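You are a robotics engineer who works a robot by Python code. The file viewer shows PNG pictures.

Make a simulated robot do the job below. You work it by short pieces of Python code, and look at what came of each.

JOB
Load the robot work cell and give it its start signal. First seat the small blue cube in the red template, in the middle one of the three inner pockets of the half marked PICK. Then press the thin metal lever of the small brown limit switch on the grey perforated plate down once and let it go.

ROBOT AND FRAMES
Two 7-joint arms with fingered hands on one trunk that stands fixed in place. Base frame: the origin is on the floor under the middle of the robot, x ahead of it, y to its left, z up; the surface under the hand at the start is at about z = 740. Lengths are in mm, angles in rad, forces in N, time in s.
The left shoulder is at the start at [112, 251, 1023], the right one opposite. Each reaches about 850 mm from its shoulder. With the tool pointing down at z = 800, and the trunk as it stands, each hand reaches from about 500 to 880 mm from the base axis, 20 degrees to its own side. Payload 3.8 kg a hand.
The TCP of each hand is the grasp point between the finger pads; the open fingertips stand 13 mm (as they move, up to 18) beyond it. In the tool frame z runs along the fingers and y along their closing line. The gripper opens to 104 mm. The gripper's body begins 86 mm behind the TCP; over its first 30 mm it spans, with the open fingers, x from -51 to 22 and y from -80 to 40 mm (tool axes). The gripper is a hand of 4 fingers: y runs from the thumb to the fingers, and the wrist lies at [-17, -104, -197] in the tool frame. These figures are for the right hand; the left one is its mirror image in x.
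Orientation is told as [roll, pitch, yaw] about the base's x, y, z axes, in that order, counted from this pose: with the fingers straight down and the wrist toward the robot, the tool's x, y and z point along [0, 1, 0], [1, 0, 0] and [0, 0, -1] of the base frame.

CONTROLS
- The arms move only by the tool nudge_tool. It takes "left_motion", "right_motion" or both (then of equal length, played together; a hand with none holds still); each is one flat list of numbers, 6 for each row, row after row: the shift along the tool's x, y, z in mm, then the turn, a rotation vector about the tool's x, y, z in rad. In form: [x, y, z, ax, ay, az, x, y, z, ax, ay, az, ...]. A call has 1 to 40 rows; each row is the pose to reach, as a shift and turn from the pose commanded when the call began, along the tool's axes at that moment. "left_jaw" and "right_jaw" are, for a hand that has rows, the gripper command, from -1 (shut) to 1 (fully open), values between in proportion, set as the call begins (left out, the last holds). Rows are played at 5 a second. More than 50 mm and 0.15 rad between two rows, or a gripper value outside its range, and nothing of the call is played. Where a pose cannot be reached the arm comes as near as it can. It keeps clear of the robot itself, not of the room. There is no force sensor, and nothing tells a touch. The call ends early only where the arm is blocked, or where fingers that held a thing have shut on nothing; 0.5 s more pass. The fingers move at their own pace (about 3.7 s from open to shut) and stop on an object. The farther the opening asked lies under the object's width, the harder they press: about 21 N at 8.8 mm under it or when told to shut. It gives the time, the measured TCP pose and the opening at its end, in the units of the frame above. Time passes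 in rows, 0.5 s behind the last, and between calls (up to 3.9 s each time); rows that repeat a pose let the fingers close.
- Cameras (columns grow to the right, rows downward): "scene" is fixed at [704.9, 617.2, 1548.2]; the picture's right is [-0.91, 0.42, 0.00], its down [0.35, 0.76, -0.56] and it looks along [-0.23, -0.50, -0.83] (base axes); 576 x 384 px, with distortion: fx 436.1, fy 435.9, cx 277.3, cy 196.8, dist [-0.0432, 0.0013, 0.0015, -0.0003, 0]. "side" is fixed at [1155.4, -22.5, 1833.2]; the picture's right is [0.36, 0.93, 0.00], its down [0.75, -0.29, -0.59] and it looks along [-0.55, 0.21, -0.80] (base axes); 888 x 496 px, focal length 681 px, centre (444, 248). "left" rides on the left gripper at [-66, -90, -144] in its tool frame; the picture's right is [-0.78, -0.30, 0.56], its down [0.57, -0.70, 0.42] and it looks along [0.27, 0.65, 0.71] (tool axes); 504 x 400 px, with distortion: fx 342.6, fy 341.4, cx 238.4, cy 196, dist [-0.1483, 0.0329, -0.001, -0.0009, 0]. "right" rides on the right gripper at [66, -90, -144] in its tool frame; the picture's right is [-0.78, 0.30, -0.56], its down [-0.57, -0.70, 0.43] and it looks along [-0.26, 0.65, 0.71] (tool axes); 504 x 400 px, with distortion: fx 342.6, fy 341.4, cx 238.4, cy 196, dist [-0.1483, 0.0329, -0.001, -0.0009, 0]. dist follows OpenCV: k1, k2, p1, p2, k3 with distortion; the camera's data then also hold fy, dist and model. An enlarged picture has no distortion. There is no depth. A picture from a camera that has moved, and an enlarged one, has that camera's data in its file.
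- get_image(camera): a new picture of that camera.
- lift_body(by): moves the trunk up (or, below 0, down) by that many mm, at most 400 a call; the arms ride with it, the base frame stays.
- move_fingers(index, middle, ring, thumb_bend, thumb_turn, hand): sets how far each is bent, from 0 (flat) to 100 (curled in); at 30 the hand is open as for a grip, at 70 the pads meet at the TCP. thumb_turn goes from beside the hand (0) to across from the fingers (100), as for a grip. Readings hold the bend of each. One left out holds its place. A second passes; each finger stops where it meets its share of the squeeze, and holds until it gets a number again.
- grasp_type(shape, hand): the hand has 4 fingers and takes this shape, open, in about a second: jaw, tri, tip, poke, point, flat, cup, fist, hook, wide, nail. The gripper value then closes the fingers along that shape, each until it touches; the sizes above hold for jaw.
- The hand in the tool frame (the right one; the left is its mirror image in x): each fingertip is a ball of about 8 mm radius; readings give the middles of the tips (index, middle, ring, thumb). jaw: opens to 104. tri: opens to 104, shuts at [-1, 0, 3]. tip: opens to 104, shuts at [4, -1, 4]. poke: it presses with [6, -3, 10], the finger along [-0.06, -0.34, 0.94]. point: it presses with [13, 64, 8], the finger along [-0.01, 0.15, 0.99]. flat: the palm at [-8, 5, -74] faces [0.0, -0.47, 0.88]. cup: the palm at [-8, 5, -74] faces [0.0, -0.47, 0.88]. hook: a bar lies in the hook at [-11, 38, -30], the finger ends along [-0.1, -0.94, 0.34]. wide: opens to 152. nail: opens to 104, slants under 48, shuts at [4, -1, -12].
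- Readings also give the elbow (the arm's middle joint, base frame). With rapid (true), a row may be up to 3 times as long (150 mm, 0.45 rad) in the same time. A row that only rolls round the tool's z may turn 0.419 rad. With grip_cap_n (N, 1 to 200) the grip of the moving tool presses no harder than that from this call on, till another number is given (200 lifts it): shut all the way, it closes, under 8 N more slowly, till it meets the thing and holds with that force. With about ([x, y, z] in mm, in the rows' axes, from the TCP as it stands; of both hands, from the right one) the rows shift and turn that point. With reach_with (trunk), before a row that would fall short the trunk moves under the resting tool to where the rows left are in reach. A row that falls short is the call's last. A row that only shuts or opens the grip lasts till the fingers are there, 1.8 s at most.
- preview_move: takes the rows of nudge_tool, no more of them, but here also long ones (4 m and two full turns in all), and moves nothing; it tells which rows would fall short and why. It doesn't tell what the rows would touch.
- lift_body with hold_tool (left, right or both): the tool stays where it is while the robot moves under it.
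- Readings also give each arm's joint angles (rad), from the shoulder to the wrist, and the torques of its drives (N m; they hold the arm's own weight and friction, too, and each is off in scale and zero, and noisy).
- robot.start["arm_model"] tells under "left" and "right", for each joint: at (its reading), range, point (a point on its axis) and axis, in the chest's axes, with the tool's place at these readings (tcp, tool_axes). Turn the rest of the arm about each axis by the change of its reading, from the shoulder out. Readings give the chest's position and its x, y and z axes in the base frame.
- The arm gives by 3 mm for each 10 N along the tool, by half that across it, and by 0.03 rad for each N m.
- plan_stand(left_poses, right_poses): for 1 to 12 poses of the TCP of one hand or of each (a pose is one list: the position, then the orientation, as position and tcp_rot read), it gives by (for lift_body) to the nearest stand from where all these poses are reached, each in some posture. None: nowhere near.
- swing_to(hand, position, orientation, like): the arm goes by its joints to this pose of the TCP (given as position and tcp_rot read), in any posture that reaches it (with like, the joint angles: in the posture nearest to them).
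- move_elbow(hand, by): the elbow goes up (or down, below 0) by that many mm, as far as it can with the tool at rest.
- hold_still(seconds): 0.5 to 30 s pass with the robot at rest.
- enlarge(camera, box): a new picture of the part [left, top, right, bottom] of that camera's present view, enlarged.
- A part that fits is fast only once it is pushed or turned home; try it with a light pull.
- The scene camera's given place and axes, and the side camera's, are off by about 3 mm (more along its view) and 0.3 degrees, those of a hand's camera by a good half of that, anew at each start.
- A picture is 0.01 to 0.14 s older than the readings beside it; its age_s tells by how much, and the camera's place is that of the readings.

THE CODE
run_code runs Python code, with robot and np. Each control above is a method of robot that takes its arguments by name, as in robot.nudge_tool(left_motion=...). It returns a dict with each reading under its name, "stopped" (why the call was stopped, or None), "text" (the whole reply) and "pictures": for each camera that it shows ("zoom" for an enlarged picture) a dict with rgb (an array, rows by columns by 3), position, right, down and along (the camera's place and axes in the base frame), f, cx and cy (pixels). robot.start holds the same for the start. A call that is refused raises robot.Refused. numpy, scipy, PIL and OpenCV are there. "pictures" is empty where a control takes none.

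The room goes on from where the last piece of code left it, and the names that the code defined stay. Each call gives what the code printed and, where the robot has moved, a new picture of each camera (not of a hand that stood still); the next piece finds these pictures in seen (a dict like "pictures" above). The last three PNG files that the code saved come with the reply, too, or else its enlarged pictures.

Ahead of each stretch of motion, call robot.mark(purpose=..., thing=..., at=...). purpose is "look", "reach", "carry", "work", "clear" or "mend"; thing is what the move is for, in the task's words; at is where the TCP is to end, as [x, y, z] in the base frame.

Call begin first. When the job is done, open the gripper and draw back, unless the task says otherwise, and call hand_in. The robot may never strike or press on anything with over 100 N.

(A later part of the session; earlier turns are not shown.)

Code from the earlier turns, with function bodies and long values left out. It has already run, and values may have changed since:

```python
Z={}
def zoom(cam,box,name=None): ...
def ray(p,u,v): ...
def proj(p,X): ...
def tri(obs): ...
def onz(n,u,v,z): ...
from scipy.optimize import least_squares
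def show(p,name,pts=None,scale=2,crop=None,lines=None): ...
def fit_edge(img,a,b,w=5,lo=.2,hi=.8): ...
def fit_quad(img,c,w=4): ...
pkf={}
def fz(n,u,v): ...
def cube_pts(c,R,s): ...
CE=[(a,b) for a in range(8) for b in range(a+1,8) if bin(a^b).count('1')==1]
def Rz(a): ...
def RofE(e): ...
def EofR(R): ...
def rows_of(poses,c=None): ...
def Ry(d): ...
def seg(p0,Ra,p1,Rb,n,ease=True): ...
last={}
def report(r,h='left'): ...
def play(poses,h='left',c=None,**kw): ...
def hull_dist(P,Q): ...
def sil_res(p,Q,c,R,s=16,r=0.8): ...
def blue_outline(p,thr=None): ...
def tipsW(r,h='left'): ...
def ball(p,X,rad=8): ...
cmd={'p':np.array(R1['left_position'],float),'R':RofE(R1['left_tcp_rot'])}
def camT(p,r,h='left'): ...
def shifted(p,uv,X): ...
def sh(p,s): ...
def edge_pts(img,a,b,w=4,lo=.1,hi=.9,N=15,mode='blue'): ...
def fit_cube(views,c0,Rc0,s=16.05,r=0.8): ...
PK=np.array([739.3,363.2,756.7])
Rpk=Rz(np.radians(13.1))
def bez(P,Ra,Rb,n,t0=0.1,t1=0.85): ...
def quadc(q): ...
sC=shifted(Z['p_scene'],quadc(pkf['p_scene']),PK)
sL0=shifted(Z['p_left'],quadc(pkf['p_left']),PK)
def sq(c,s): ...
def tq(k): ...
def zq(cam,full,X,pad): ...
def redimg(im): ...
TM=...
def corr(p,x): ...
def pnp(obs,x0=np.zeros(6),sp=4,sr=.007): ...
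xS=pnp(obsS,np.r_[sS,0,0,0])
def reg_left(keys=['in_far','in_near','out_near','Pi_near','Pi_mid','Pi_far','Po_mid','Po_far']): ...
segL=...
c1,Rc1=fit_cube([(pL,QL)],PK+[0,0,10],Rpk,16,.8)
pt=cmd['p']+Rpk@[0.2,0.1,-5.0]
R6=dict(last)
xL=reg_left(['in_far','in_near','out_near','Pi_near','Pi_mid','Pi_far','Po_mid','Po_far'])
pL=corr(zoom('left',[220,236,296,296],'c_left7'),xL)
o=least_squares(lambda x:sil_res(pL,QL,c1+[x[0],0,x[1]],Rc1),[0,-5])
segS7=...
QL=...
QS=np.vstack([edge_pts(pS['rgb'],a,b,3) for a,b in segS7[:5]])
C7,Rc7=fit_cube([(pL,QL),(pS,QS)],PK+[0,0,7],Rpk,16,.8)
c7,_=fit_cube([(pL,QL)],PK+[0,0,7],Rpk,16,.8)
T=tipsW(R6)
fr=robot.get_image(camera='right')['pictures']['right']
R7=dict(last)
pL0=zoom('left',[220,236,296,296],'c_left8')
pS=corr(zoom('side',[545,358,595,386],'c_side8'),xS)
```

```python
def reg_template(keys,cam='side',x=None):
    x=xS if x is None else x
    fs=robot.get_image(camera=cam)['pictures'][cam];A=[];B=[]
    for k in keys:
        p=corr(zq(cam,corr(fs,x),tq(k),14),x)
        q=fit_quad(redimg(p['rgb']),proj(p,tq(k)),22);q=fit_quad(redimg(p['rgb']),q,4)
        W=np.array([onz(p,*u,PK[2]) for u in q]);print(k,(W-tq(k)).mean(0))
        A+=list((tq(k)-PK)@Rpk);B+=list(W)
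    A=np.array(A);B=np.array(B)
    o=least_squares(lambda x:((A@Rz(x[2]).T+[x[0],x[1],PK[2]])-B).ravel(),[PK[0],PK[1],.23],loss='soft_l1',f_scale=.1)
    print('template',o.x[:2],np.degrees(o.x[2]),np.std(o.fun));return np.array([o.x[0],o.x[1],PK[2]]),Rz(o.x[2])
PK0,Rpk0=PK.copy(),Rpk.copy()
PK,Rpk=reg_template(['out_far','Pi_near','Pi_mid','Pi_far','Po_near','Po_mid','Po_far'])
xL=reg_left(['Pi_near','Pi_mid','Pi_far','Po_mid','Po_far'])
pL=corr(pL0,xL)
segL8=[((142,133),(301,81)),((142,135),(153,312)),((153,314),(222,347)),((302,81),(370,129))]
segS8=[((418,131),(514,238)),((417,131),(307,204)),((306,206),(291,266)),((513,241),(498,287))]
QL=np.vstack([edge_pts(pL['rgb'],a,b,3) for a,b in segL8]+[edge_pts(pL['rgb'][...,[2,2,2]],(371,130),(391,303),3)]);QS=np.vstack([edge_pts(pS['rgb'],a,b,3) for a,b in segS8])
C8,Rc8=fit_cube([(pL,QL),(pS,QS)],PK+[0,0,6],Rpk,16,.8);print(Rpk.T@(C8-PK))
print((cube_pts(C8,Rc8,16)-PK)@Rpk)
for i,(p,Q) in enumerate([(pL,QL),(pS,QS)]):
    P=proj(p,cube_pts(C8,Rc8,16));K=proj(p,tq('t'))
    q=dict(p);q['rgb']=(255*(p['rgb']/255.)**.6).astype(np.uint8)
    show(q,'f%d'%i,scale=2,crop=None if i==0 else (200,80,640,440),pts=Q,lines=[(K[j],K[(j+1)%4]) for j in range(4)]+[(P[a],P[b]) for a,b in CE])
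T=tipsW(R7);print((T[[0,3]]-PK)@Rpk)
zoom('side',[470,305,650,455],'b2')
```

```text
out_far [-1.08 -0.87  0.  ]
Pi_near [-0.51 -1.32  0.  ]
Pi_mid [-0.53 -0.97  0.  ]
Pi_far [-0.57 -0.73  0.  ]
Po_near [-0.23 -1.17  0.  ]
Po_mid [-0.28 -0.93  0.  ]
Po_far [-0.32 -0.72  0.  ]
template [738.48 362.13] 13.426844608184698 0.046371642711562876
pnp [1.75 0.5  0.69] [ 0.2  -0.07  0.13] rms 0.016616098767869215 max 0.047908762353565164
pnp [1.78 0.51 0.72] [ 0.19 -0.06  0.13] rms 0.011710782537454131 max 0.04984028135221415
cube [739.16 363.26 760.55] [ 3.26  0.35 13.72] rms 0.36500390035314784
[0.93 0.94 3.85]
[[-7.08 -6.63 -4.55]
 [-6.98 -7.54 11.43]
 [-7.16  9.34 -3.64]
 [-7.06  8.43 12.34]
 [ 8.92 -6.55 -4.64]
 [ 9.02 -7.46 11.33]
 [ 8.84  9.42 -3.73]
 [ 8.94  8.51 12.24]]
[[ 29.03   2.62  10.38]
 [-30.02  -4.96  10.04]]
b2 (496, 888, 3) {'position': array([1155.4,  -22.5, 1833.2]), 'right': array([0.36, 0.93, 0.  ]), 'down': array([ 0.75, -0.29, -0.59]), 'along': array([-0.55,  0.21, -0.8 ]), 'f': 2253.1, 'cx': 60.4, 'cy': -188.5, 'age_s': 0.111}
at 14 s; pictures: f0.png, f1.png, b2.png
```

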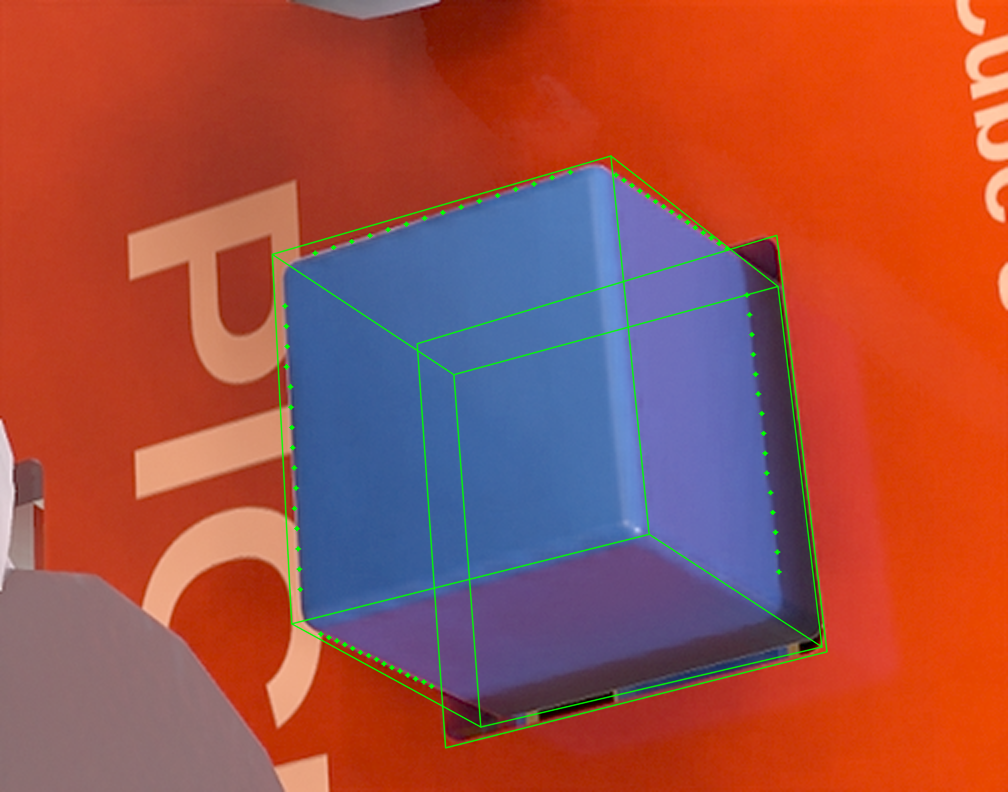

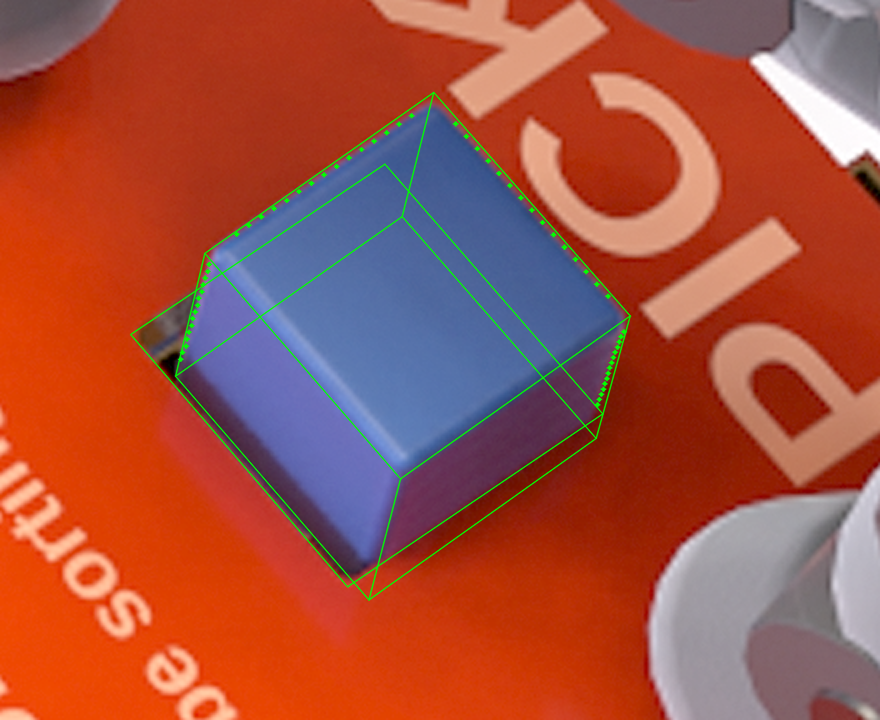

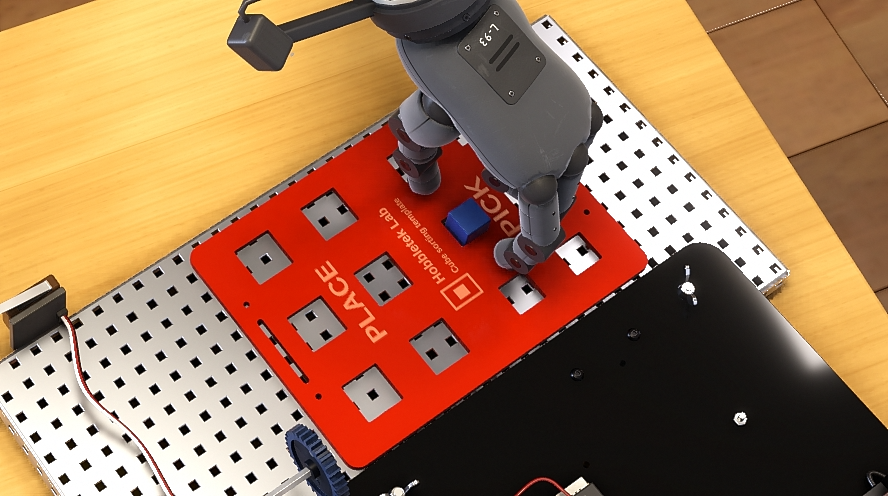

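```python
QL=np.vstack([edge_pts(pL['rgb'],a,b,3) for a,b in segL8])
C8,Rc8=fit_cube([(pL,QL),(pS,QS)],PK+[0,0,6],Rpk,16,.8);print(Rpk.T@(C8-PK))
print((cube_pts(C8,Rc8,16)-PK)@Rpk)
cr={'p':np.array(R7['right_position'],float),'R':RofE(R7['right_tcp_rot'])}
for p,yaw in [((714,105,830),0),((714,105,795),0),((714,105,795),13),((714,105,795),30),((714,105,795),60),((714,105,795),103),((655,80,795),13)]:
    r=robot.preview_move(right_motion=rows_of([(p,Ry(yaw))],cr))
    print(p,yaw,r['text'])
zoom('right',[40,125,104,175],'s_right2')
zoom('side',[402,380,467,416],'s_side2')
```

```text
cube [739.23 363.11 760.43] [ 0.11  0.01 13.49] rms 0.04370313992938189
[0.96 0.77 3.73]
[[-7.03 -7.22 -4.29]
 [-7.03 -7.25 11.71]
 [-7.05  8.78 -4.26]
 [-7.05  8.75 11.74]
 [ 8.97 -7.2  -4.29]
 [ 8.97 -7.23 11.71]
 [ 8.95  8.8  -4.26]
 [ 8.95  8.77 11.74]]
(714, 105, 830) 0 every row is in reach
right fingertips at the last pose, as now bent (base frame): [[772.0, 117.0, 829.0], [773.0, 94.0, 828.0], [772.0, 70.0, 832.0], [653.0, 104.0, 831.0]]
(714, 105, 795) 0 every row is in reach
right fingertips at the last pose, as now bent (base frame): [[772.0, 117.0, 794.0], [773.0, 94.0, 793.0], [772.0, 70.0, 797.0], [653.0, 105.0, 796.0]]
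(714, 105, 795) 13 every row is in reach
right fingertips at the last pose, as now bent (base frame): [[768.0, 130.0, 794.0], [774.0, 107.0, 793.0], [779.0, 84.0, 797.0], [655.0, 91.0, 796.0]]
(714, 105, 795) 30 every row is in reach
right fingertips at the last pose, as now bent (base frame): [[758.0, 145.0, 794.0], [771.0, 125.0, 793.0], [782.0, 104.0, 797.0], [661.0, 75.0, 796.0]]
(714, 105, 795) 60 every row is in reach
right fingertips at the last pose, as now bent (base frame): [[732.0, 162.0, 794.0], [753.0, 151.0, 793.0], [773.0, 138.0, 797.0], [683.0, 53.0, 796.0]]
(714, 105, 795) 103 right hand would fall short: row 1 (row 1: the arm is stretched; short by 54.0 mm and 0.314 rad; no clear posture reaches the last pose from here; with reach_with the robot looks for a place from which the rows are in reach)
right fingertips at the last pose, as now bent (base frame): [[688.0, 159.0, 794.0], [710.0, 166.0, 793.0], [734.0, 170.0, 797.0], [727.0, 46.0, 796.0]]
(655, 80, 795) 13 every row is in reach
right fingertips at the last pose, as now bent (base frame): [[709.0, 105.0, 794.0], [715.0, 82.0, 793.0], [720.0, 59.0, 797.0], [596.0, 66.0, 796.0]]
s_right2 (396, 504, 3) {'position': array([ 461.7,   36.2, 1170.4]), 'right': array([ 0.3 , -0.77,  0.56]), 'down': array([-0.7 , -0.57, -0.42]), 'along': array([ 0.65, -0.26, -0.71]), 'f': 2383.7, 'cx': 1460.5, 'cy': 534.6, 'age_s': 0.101}
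s_side2 (496, 888, 3) {'position': array([1155.4,  -22.5, 1833.2]), 'right': array([0.36, 0.93, 0.  ]), 'down': array([ 0.75, -0.29, -0.59]), 'along': array([-0.55,  0.21, -0.8 ]), 'f': 9308.6, 'cx': 573.8, 'cy': -1801.2, 'age_s': 0.111}
at 14 s; pictures: scene, side, s_right2.png, s_side2.png
```

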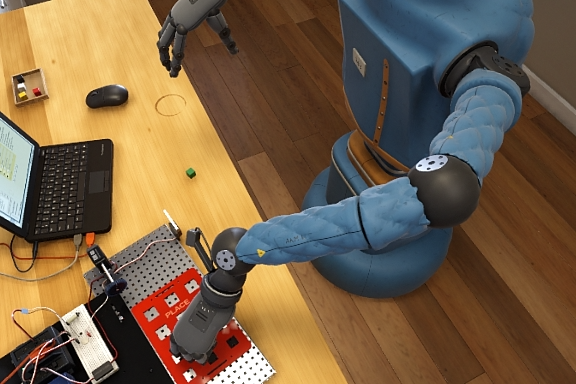

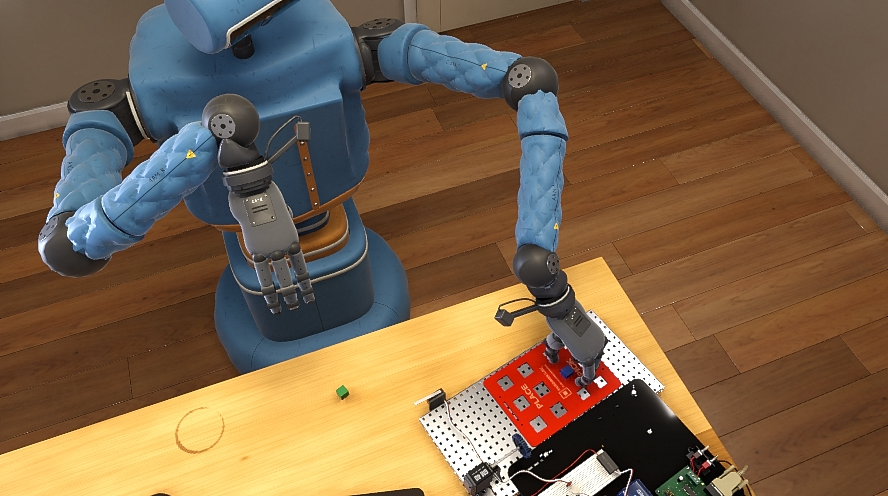

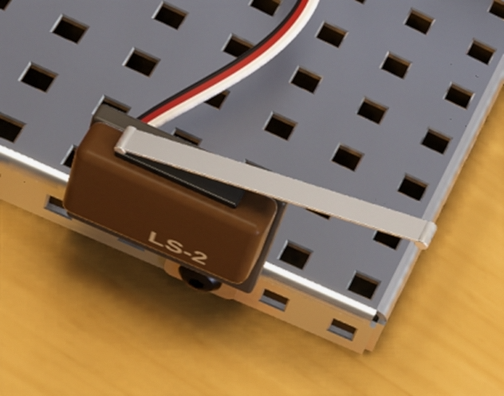

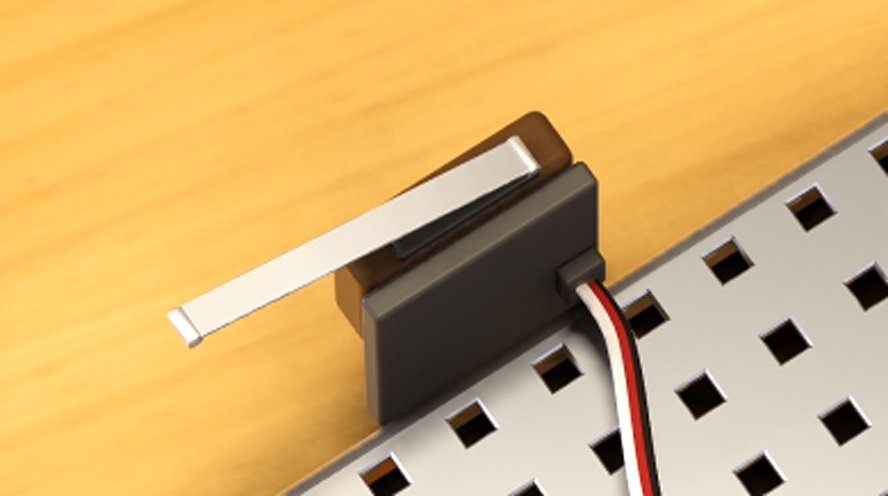

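```python
pSs=corr(Z['s_side2'],xS)
# register the scene camera on the template as it now lies
fc=robot.get_image(camera='scene')['pictures']['scene']
PKn,Rpkn=PK.copy(),Rpk.copy();PK,Rpk=PK0,Rpk0
obsC=[(Z['p_scene'],tq('t'),fit_quad(redimg(Z['p_scene']['rgb']),pkf['p_scene'],4))]
for k in TM: obsC.append((Z['a'],tq(k),fit_quad(redimg(Z['a']['rgb']),proj(sh(Z['a'],sC),tq(k)),2.5)))
xC=pnp(obsC,np.r_[sC,0,0,0])
xL0=pnp([(Z['c'],tq(k),fit_quad(redimg(Z['c']['rgb']),proj(sh(Z['c'],sL0),tq(k)),2.5)) for k in TM],np.r_[sL0,0,0,0])
PK,Rpk=PKn,Rpkn
pCs=corr(Z['s_scene'],xC);pLs=corr(Z['s_left'],xL0)
LT,e=tri([(pCs,182,57),(pSs,183,327),(pLs,351,38)]);print(LT,e)
LR,e=tri([(pCs,310,242),(pSs,526,155),(pLs,190,247)]);print(LR,e)
print(tri([(pCs,182,57),(pSs,183,327),(pLs,351,38),('s_right2',429,234)]),proj(Z['s_right2'],LT),proj(Z['s_right2'],LR))
print('flat end',tri([(pSs,194,320),(pLs,347,40)]),'flat root',tri([(pSs,517,158),(pLs,193,243)]))
print('black insert corner',tri([(pLs,266,183),(sh(Z['s_right2'],shifted(Z['s_right2'],(124,140),LR)),237,207)]))
d=LT-LR;print(np.linalg.norm(d),np.degrees(np.arctan2(d[2],np.hypot(d[0],d[1]))),np.degrees(np.arctan2(d[1],d[0])))
up=cmd['p']+[0,0,60]
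pathL=seg(cmd['p'],cmd['R'],up,cmd['R'],4)+seg(up,cmd['R'],(590,440,950),Ry(20),10)
print(robot.preview_move(left_motion=rows_of(pathL))['text'])
```

```text
pnp [-1.52 -5.91  5.65] [ 0.59 -0.03 -0.15] rms 0.14789228468184254 max 0.4043575781103136
pnp [ 0.02 -1.49 -2.57] [ 0.06 -0.34  0.19] rms 0.184610743057334 max 0.5352805062512209
[715.18  95.26 796.15] [0.11 0.12 0.21]
[704.14 142.67 784.44] [0.09 0.08 0.08]
(array([714.92,  95.29, 795.82]), array([0.35, 0.15, 0.48, 0.78])) [434.37 229.48] [131.29 135.3 ]
flat end (array([715.  ,  96.56, 796.66]), array([0.03, 0.03])) flat root (array([704.26, 141.65, 784.63]), array([0.11, 0.11]))
black insert corner (array([706.18, 122.84, 783.94]), array([0.26, 0.26]))
50.069289730409835 13.533133335985113 -76.89582167811236
every row is in reach
left fingertips at the last pose, as now bent (base frame): [[617.0, 437.0, 946.0], [584.0, 446.0, 996.0], [573.0, 463.0, 1004.0], [560.0, 426.0, 947.0]]
at 14 s; pictures: scene, side
```

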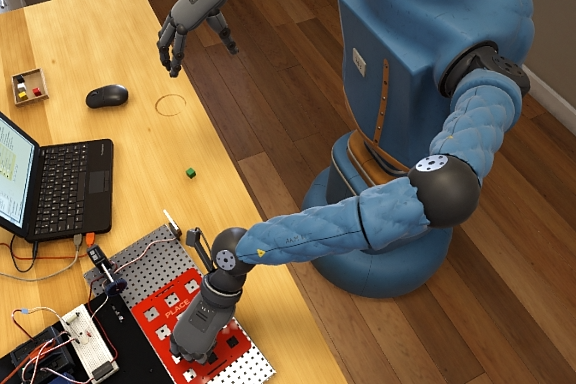

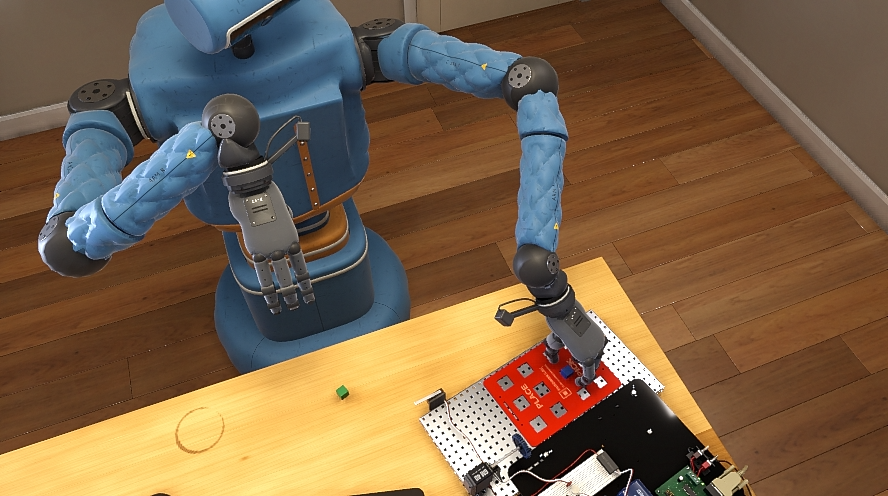

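```python
robot.mark(purpose='clear',thing='small blue cube',at=[600,430,920])
r=play(seg(cmd['p'],cmd['R'],cmd['p']+[0,0,45],cmd['R'],3))
r=play(seg(cmd['p'],cmd['R'],(600,430,920),cmd['R'],8),left_jaw=1)
dl=(LT-LR)/np.linalg.norm(LT-LR)
PP=LR+dl*40;print('press point',PP)
Rr=Ry(13)
tcp=PP-Rr@[6,-3,10]
robot.mark(purpose='reach',thing='thin metal lever of the limit switch',at=tcp.round(1).tolist())
r=robot.grasp_type(shape='poke',hand='right');report(r,'right');print(r['text'])
cr={'p':np.array(r['right_position'],float),'R':RofE(r['right_tcp_rot'])}
tip=np.array(r['right_fingertips'][0])
hov=PP+[0,0,8+20]-Rr@tip;print(hov)
pathR=bez([cr['p'],cr['p']+(hov-cr['p'])*[.4,.4,.25],hov+[0,0,70],hov],cr['R'],Rr,11)
print(robot.preview_move(right_motion=rows_of(pathR+[(hov-[0,0,33],Rr)],cr))['text'])
zoom('side',[545,358,595,386],'c_side9');zoom('scene',[176,325,224,357],'c_scene9')
```

```text
stopped None t 15.6
position [737.5, 366.8, 814.2]
tcp_rot [-0.004, -0.019, 0.532]
grip_width 36.4
bend [57.0, 93.0, 95.0, 57.0, 100.0]
fingertips [[-9.4, 25.6, 3.9], [11.8, -2.9, -46.3], [30.3, -7.1, -54.0], [0.1, -27.3, 3.3]]
joint angles [-0.888, 2.503, 0.775, 1.339, 1.342, -0.901, 1.375]
joint torques [17.73, 3.47, 5.21, -3.5, -0.54, 0.16, 0.04]
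cmd [737.73 367.48 813.25] [-0.0055, -0.02, 0.5223]
stopped None t 17.5
position [600.8, 427.3, 920.0]
tcp_rot [-0.005, -0.021, 0.531]
grip_width 101.4
bend [33.0, 93.0, 95.0, 30.0, 98.0]
fingertips [[-13.1, 54.3, 4.1], [11.8, -2.9, -46.3], [30.3, -7.1, -54.0], [-0.4, -59.8, 0.7]]
joint angles [-0.361, 2.063, 0.661, 1.874, 1.306, -1.18, 1.283]
joint torques [10.99, 9.55, 6.39, -2.63, -0.52, 0.19, -0.01]
cmd [600. 430. 920.] [-0.0055, -0.02, 0.5223]
press point [712.96 104.79 793.8 ]
stopped None t 19.1
position [552.2, -30.1, 1027.9]
tcp_rot [-0.003, 0.001, -0.001]
grip_width 0.2
bend [73.0, 90.0, 91.0, 100.0, 84.0]
fingertips [[5.8, -7.1, -0.2], [-10.6, -2.8, -40.5], [-30.2, -6.8, -47.9], [18.4, 2.4, -33.8]]
joint angles [1.929, 0.237, -1.021, 1.773, 1.08, -2.025, 1.271]
joint torques [19.66, 0.05, 8.22, -0.63, -0.86, 0.24, -0.08]
time_s: 19.1
left_position: [601.2, 427.3, 919.9]
left_tcp_rot: [-0.005, -0.021, 0.531]
left_grip_width: 101.4
left_shape: tip
left_bend: [33.0, 93.0, 95.0, 30.0, 98.0]
left_fingertips: [[-13.1, 54.3, 4.1], [11.8, -2.9, -46.3], [30.3, -7.1, -54.0], [-0.4, -59.8, 0.7]]
left_joint angles: [-0.363, 2.066, 0.661, 1.873, 1.307, -1.182, 1.283]
left_joint torques: [11.69, 9.0, 6.33, -2.54, -0.64, 0.31, 0.03]
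left_elbow: [231.9, 524.3, 1144.2]
right_position: [552.2, -30.1, 1027.9]
right_tcp_rot: [-0.003, 0.001, -0.001]
right_grip_width: 0.2
right_shape: poke
right_bend: [73.0, 90.0, 91.0, 100.0, 84.0]
right_fingertips: [[5.8, -7.1, -0.2], [-10.6, -2.8, -40.5], [-30.2, -6.8, -47.9], [18.4, 2.4, -33.8]]
right_joint angles: [1.929, 0.237, -1.021, 1.773, 1.08, -2.025, 1.271]
right_joint torques: [19.66, 0.05, 8.22, -0.63, -0.86, 0.24, -0.08]
right_elbow: [429.3, -300.6, 1070.8]
trunk travel left (down, up): [-178.0, 578.0]
chest position: [98.4, 1.0, 1026.2]
chest axes: [[0.9672, -0.0003, -0.2542], [0.0, 1.0, -0.0012], [0.2542, 0.0011, 0.9672]]
[721.18 100.74 821.6 ]
every row is in reach
right fingertips at the last pose, as now bent (base frame): [[712.0, 104.0, 791.0], [720.0, 89.0, 832.0], [720.0, 69.0, 839.0], [718.0, 118.0, 825.0]]
c_side9 (496, 888, 3) {'position': array([1155.4,  -22.5, 1833.2]), 'right': array([0.36, 0.93, 0.  ]), 'down': array([ 0.75, -0.29, -0.59]), 'along': array([-0.55,  0.21, -0.8 ]), 'f': 10902.0, 'cx': -1572.0, 'cy': -1736.0, 'age_s': 0.096}
c_scene9 (384, 576, 3) {'position': array([ 704.9,  617.2, 1548.2]), 'right': array([-0.91,  0.42,  0.  ]), 'down': array([ 0.35,  0.76, -0.56]), 'along': array([-0.23, -0.5 , -0.83]), 'f': 5130.7, 'cx': 1201.9, 'cy': -1513.9, 'age_s': 0.099}
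at 19 s; pictures: scene, right, left, side, c_side9.png, c_scene9.png
```

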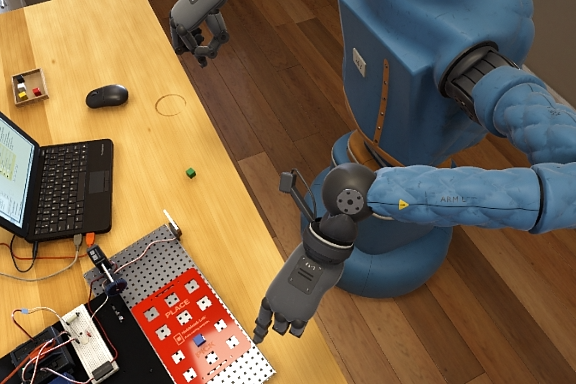

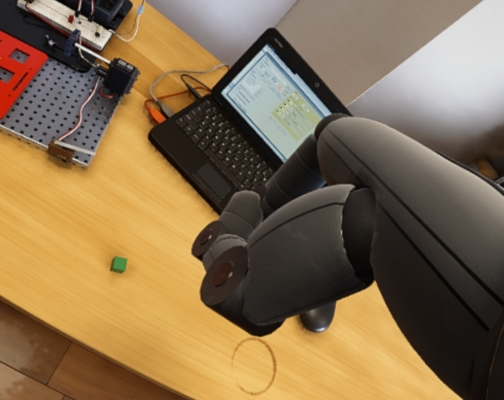

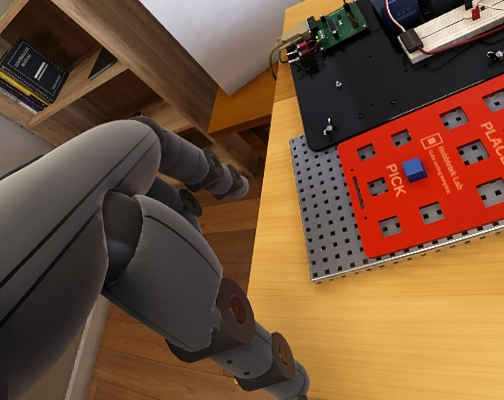

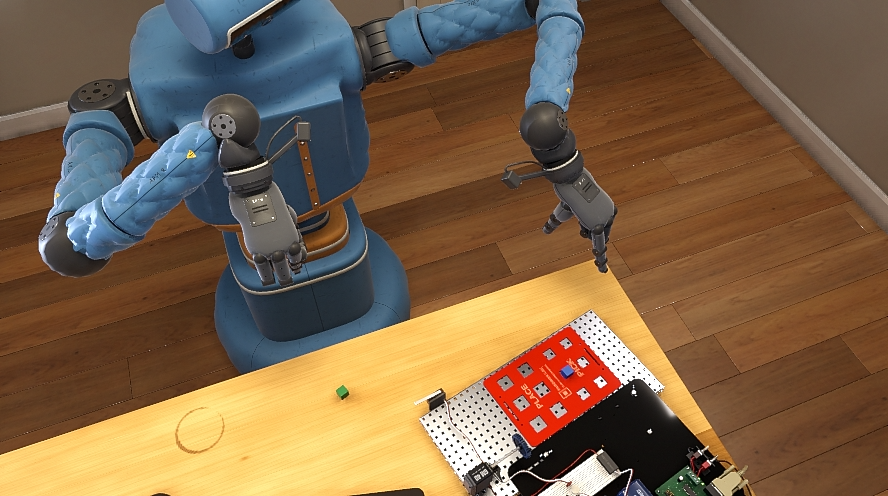

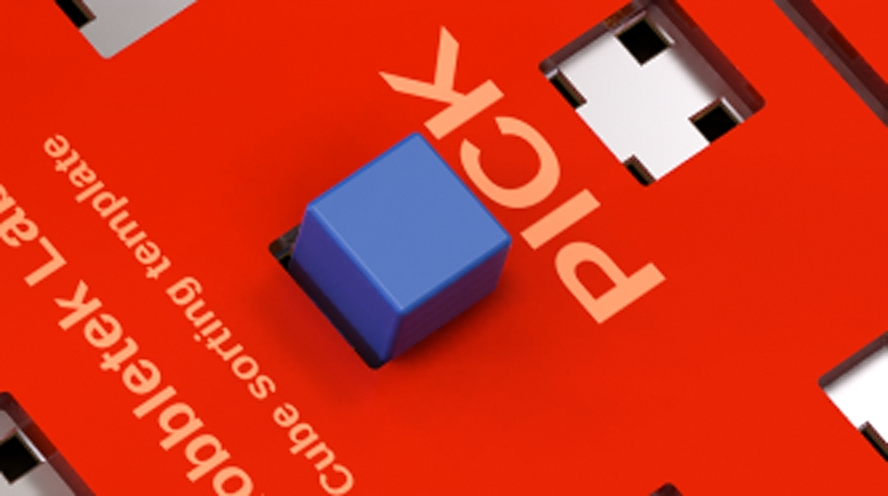

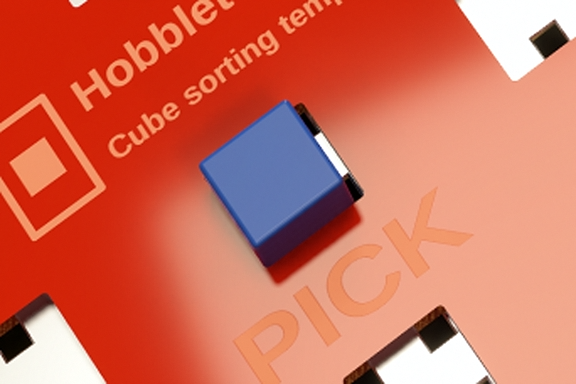

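```python
R8=dict(last);T=tipsW(R8,'right');print(T[0])
N=np.array(R8['right_position'])+RofE(R8['right_tcp_rot'])@[6,-3,10]
p=corr(zoom('scene',[165,28,237,76],'r_scene'),xC)
show(p,'f0',lines=ball(p,T[0]),pts=[proj(p,N)])
p=corr(zoom('side',[245,240,335,290],'r_side'),xS)
show(p,'f1',lines=ball(p,T[0]),pts=[proj(p,N)],scale=1)
zoom('scene',[0,105,66,240],'lap0')
```

```text
[ 545.11  -24.29 1028.09]
r_scene (384, 576, 3) {'position': array([ 704.9,  617.2, 1548.2]), 'right': array([-0.91,  0.42,  0.  ]), 'down': array([ 0.35,  0.76, -0.56]), 'along': array([-0.23, -0.5 , -0.83]), 'f': 3390.7, 'cx': 886.3, 'cy': 1328.2, 'age_s': 0.099}
r_side (496, 888, 3) {'position': array([1155.4,  -22.5, 1833.2]), 'right': array([0.36, 0.93, 0.  ]), 'down': array([ 0.75, -0.29, -0.59]), 'along': array([-0.55,  0.21, -0.8 ]), 'f': 6722.9, 'cx': 1963.5, 'cy': 80.3, 'age_s': 0.096}
lap0 (384, 576, 3) {'position': array([ 704.9,  617.2, 1548.2]), 'right': array([-0.91,  0.42,  0.  ]), 'down': array([ 0.35,  0.76, -0.56]), 'along': array([-0.23, -0.5 , -0.83]), 'f': 1215.5, 'cx': 861.7, 'cy': 262.1, 'age_s': 0.099}
at 19 s; pictures: r_side.png, f1.png, lap0.png
```

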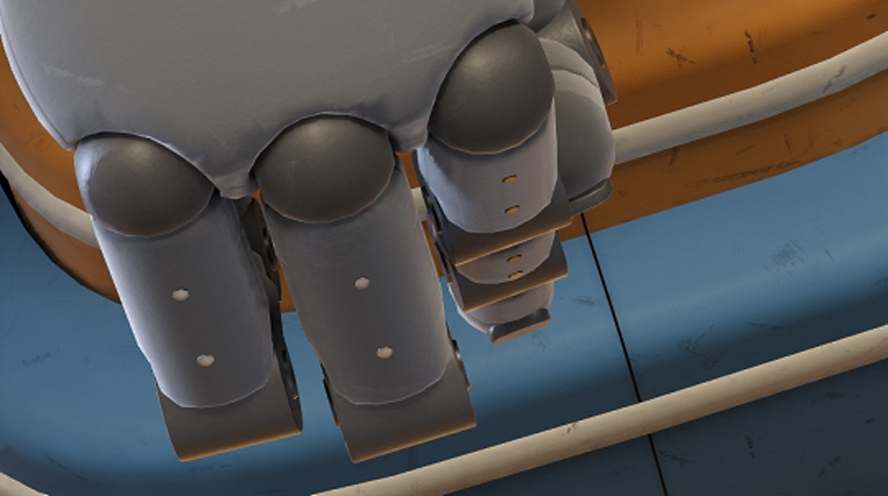

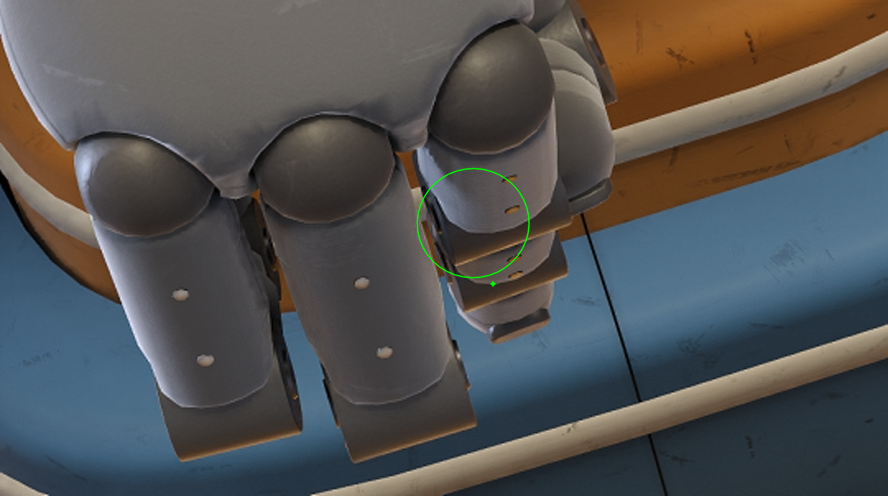

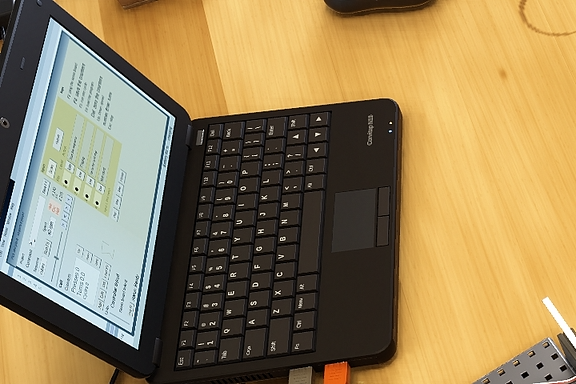

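View /workdir/runs/start0/f0.png

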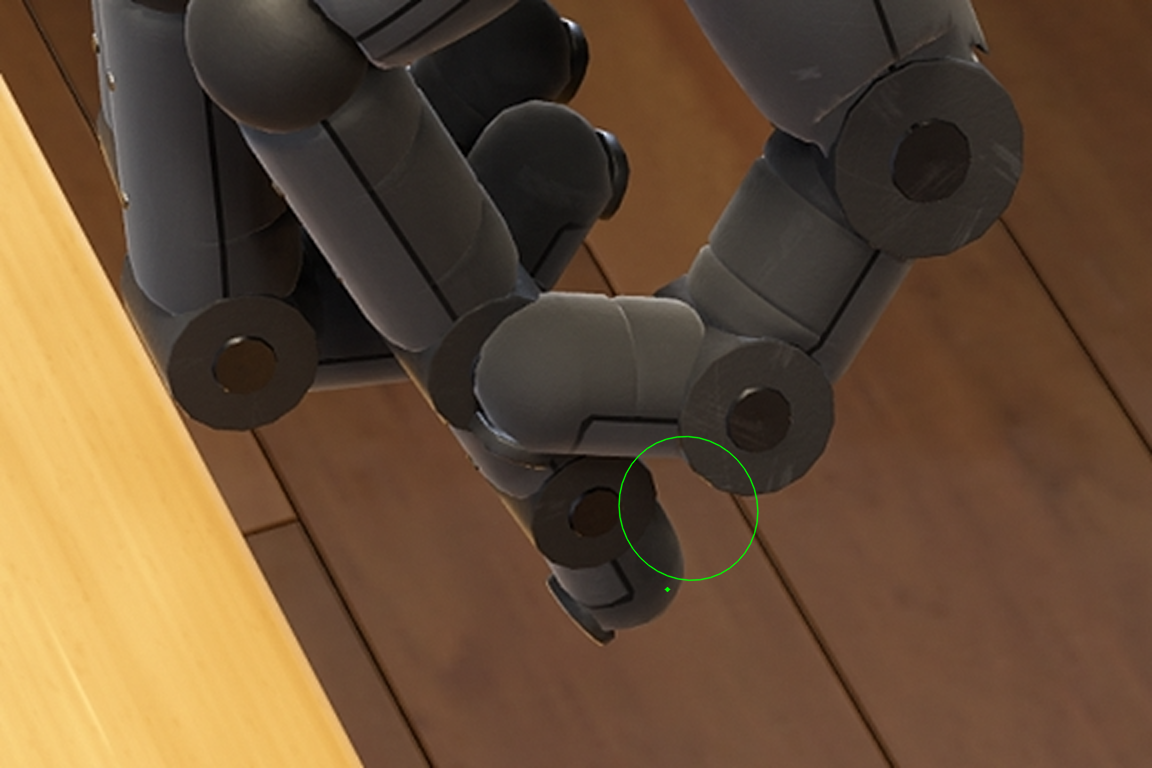

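```python
hov=PP+[0,0,16]-Rr@np.array([6,1,11]);print(hov)
pathR=bez([cr['p'],cr['p']+(hov-cr['p'])*[.4,.4,.25],hov+[0,0,70],hov],cr['R'],Rr,11)
r=play(pathR,'right',cr);R9=dict(last)
T=tipsW(R9,'right');print(T[0],T[0]-PP)
pC=corr(zoom('scene',[140,185,206,229],'r_scene2'),xC)
pS=corr(zoom('side',[385,368,467,414],'r_side2'),xS)
pR=zoom('right',[150,215,300,335],'r_right2')
```

```text
[713.33  98.72 820.8 ]
stopped None t 22.0
position [714.4, 98.6, 820.3]
tcp_rot [0.002, -0.004, 0.227]
grip_width 0.2
bend [71.0, 93.0, 95.0, 100.0, 87.0]
fingertips [[7.4, -1.3, 2.3], [-10.8, -3.4, -46.3], [-30.1, -7.6, -54.1], [14.6, -6.7, -38.7]]
joint angles [1.798, -0.129, -1.534, 0.887, 1.033, -1.14, 0.895]
joint torques [23.8, -0.49, 7.05, 0.18, -0.75, 0.54, 0.07]
cmd [713.33  98.72 820.8 ] [0.0, 0.0, 0.2269]
[711.48 105.52 818.01] [-1.48  0.73 24.21]
r_scene2 (384, 576, 3) {'position': array([ 704.9,  617.2, 1548.2]), 'right': array([-0.91,  0.42,  0.  ]), 'down': array([ 0.35,  0.76, -0.56]), 'along': array([-0.23, -0.5 , -0.83]), 'f': 3778.4, 'cx': 1194.3, 'cy': 103.7, 'age_s': 0.107}
r_side2 (496, 888, 3) {'position': array([1155.4,  -22.5, 1833.2]), 'right': array([0.36, 0.93, 0.  ]), 'down': array([ 0.75, -0.29, -0.59]), 'along': array([-0.55,  0.21, -0.8 ]), 'f': 7347.0, 'cx': 638.1, 'cy': -1293.9, 'age_s': 0.104}
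r_right2 (396, 504, 3) {'position': array([609.1, 143.3, 964.6]), 'right': array([ 0.46, -0.69,  0.56]), 'down': array([-0.55, -0.71, -0.43]), 'along': array([ 0.69, -0.11, -0.71]), 'f': 1079.1, 'cx': 295.8, 'cy': -60.2, 'age_s': 0.094}
at 22 s; pictures: scene, right, side, r_scene2.png, r_side2.png, r_right2.png
```

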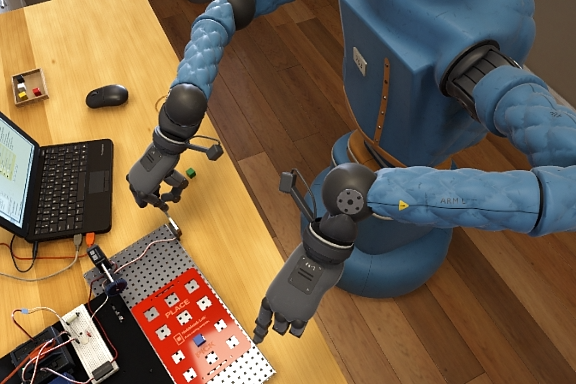

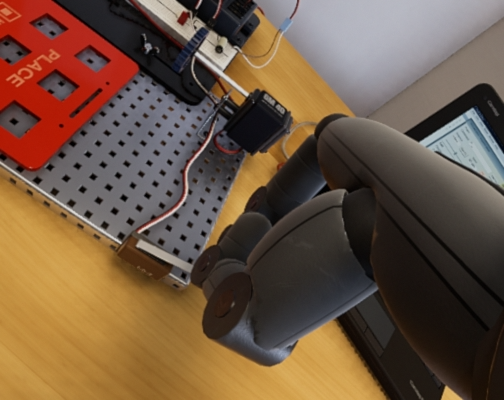

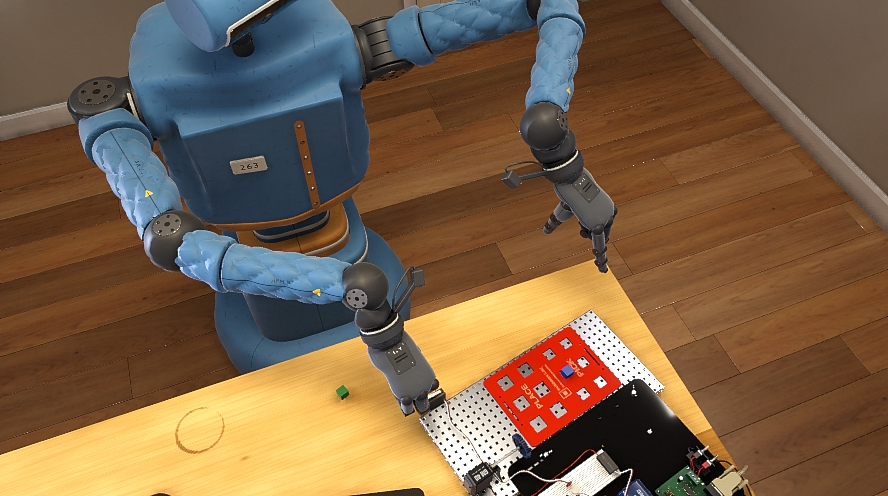

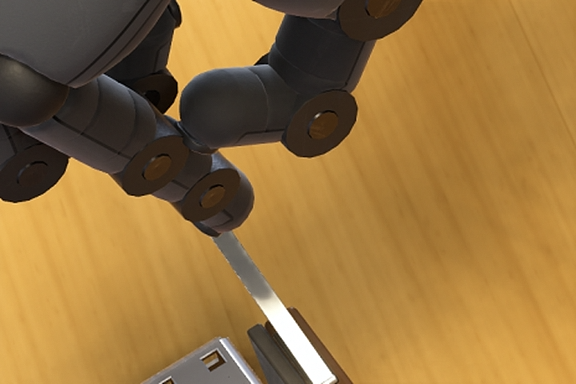

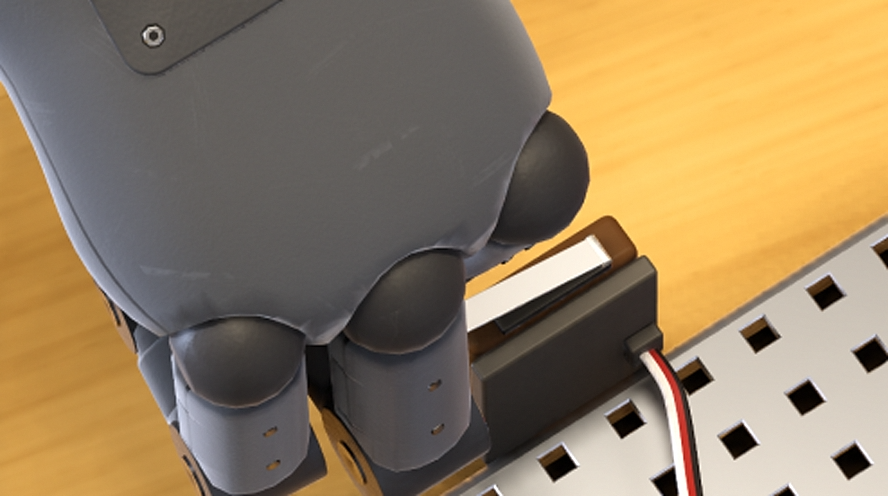

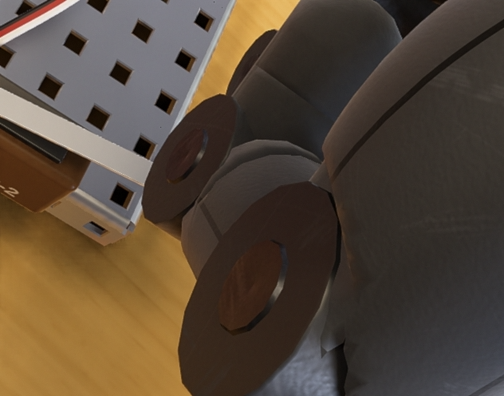

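```python
pC=corr(zoom('scene',[146,197,194,229],'r_scene3'),xC)
pR=zoom('right',[108,212,208,292],'r_right3')
show(pC,'f0',lines=ball(pC,T[0])+[(proj(pC,LR),proj(pC,LT)),(proj(pC,PP),proj(pC,PP+[0,0,24]))],pts=[proj(pC,T[0])],scale=2.5)
show(pR,'f1',lines=[(proj(pR,LR),proj(pR,LT))],scale=2)
```

```text
r_scene3 (384, 576, 3) {'position': array([ 704.9,  617.2, 1548.2]), 'right': array([-0.91,  0.42,  0.  ]), 'down': array([ 0.35,  0.76, -0.56]), 'along': array([-0.23, -0.5 , -0.83]), 'f': 5194.5, 'cx': 1569.3, 'cy': -1.5, 'age_s': 0.107}
r_right3 (396, 504, 3) {'position': array([609.1, 143.3, 964.6]), 'right': array([ 0.46, -0.69,  0.56]), 'down': array([-0.55, -0.71, -0.43]), 'along': array([ 0.69, -0.11, -0.71]), 'f': 1618.0, 'cx': 642.1, 'cy': -75.9, 'age_s': 0.094}
at 22 s; pictures: r_right3.png, f0.png, f1.png
```

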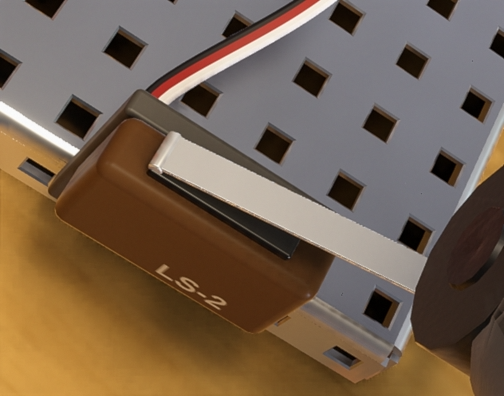

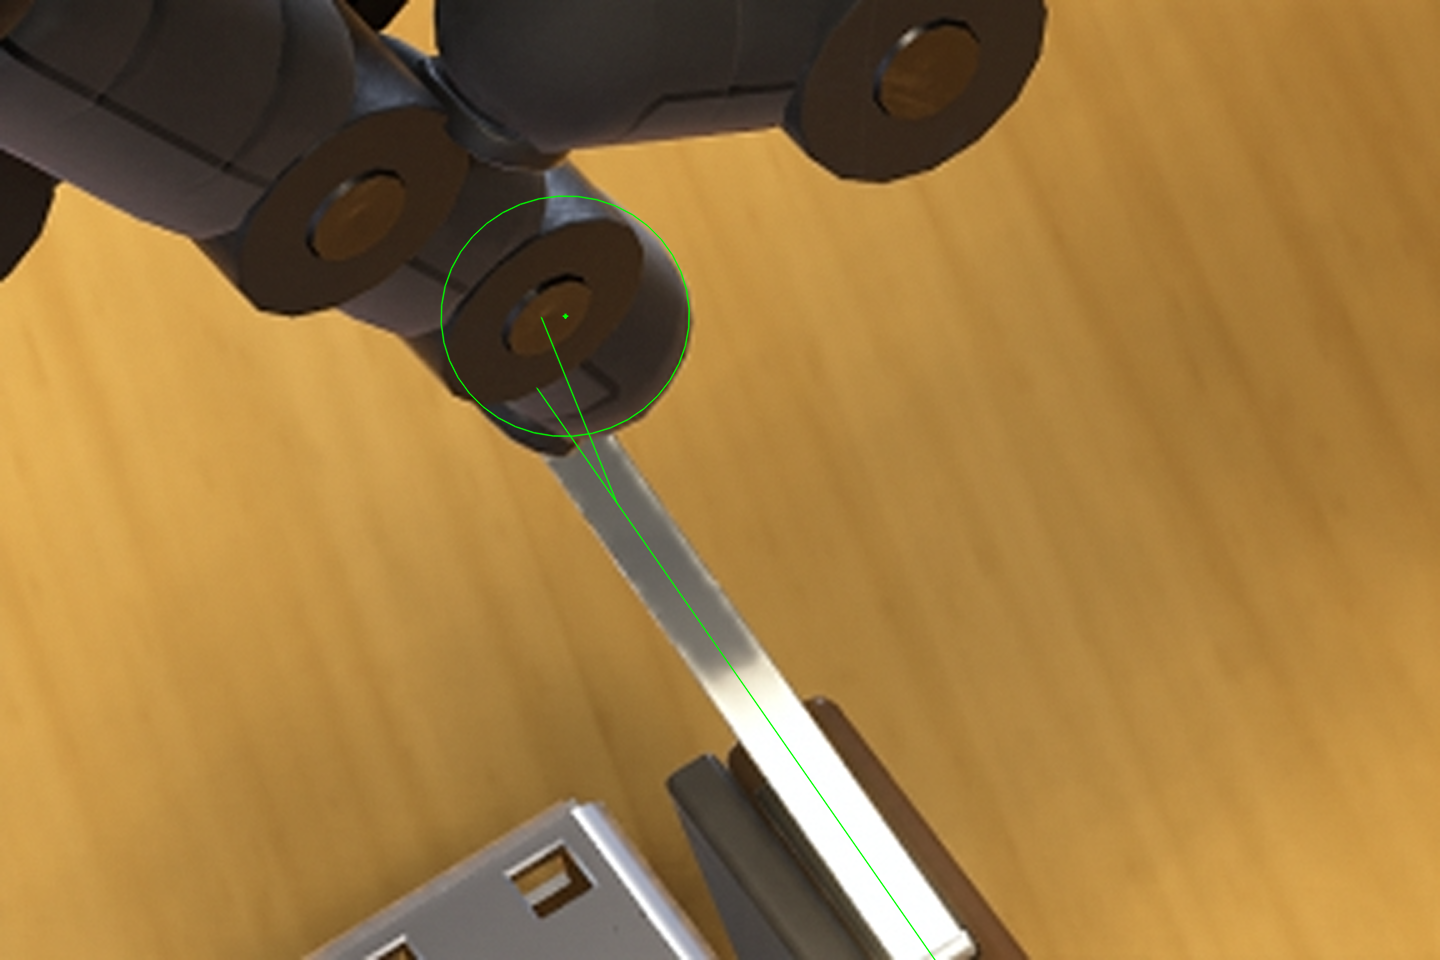

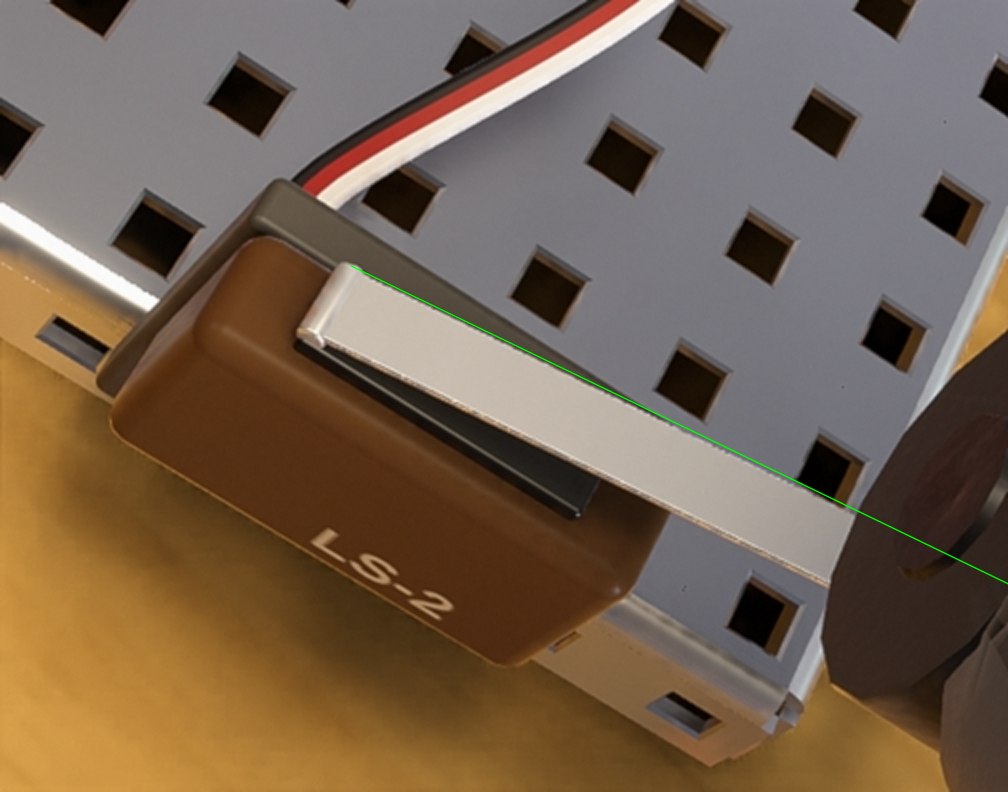

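```python
pp=cr['p']+[0,0,-24.5]
robot.mark(purpose='work',thing='thin metal lever of the limit switch',at=pp.round(1).tolist())
r=play(seg(cr['p'],cr['R'],pp,cr['R'],5),'right',cr);R10=dict(last)
T=tipsW(R10,'right');print(T[0],T[0]-PP)
pC=corr(zoom('scene',[146,203,194,235],'r_scene4'),xC)
pS=corr(zoom('side',[402,380,467,416],'r_side4'),xS)
pR=zoom('right',[88,204,198,292],'r_right4')
```

```text
stopped None t 24.2
position [713.7, 96.1, 798.8]
tcp_rot [0.004, -0.006, 0.225]
grip_width 0.2
bend [71.0, 93.0, 95.0, 100.0, 100.0]
fingertips [[6.7, 1.1, 2.5], [-10.8, -3.4, -46.3], [-30.1, -7.6, -54.1], [6.3, -3.1, -39.7]]
joint angles [1.758, -0.122, -1.546, 0.895, 1.0, -1.114, 0.915]
joint torques [23.1, -1.26, 7.06, -0.08, -0.66, 0.27, -0.11]
cmd [713.33  98.72 796.3 ] [0.0, 0.0, 0.2269]
[713.29 102.89 796.33] [ 0.33 -1.9   2.54]
r_scene4 (384, 576, 3) {'position': array([ 704.9,  617.2, 1548.2]), 'right': array([-0.91,  0.42,  0.  ]), 'down': array([ 0.35,  0.76, -0.56]), 'along': array([-0.23, -0.5 , -0.83]), 'f': 5194.5, 'cx': 1569.3, 'cy': -73.1, 'age_s': 0.099}
r_side4 (496, 888, 3) {'position': array([1155.4,  -22.5, 1833.2]), 'right': array([0.36, 0.93, 0.  ]), 'down': array([ 0.75, -0.29, -0.59]), 'along': array([-0.55,  0.21, -0.8 ]), 'f': 9308.6, 'cx': 573.8, 'cy': -1801.2, 'age_s': 0.099}
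r_right4 (396, 504, 3) {'position': array([609.2, 141.7, 942.4]), 'right': array([ 0.46, -0.69,  0.56]), 'down': array([-0.55, -0.71, -0.43]), 'along': array([ 0.69, -0.11, -0.71]), 'f': 1466.3, 'cx': 673.8, 'cy': -34.6, 'age_s': 0.115}
at 25 s; pictures: scene, right, side, r_scene4.png, r_side4.png, r_right4.png
```

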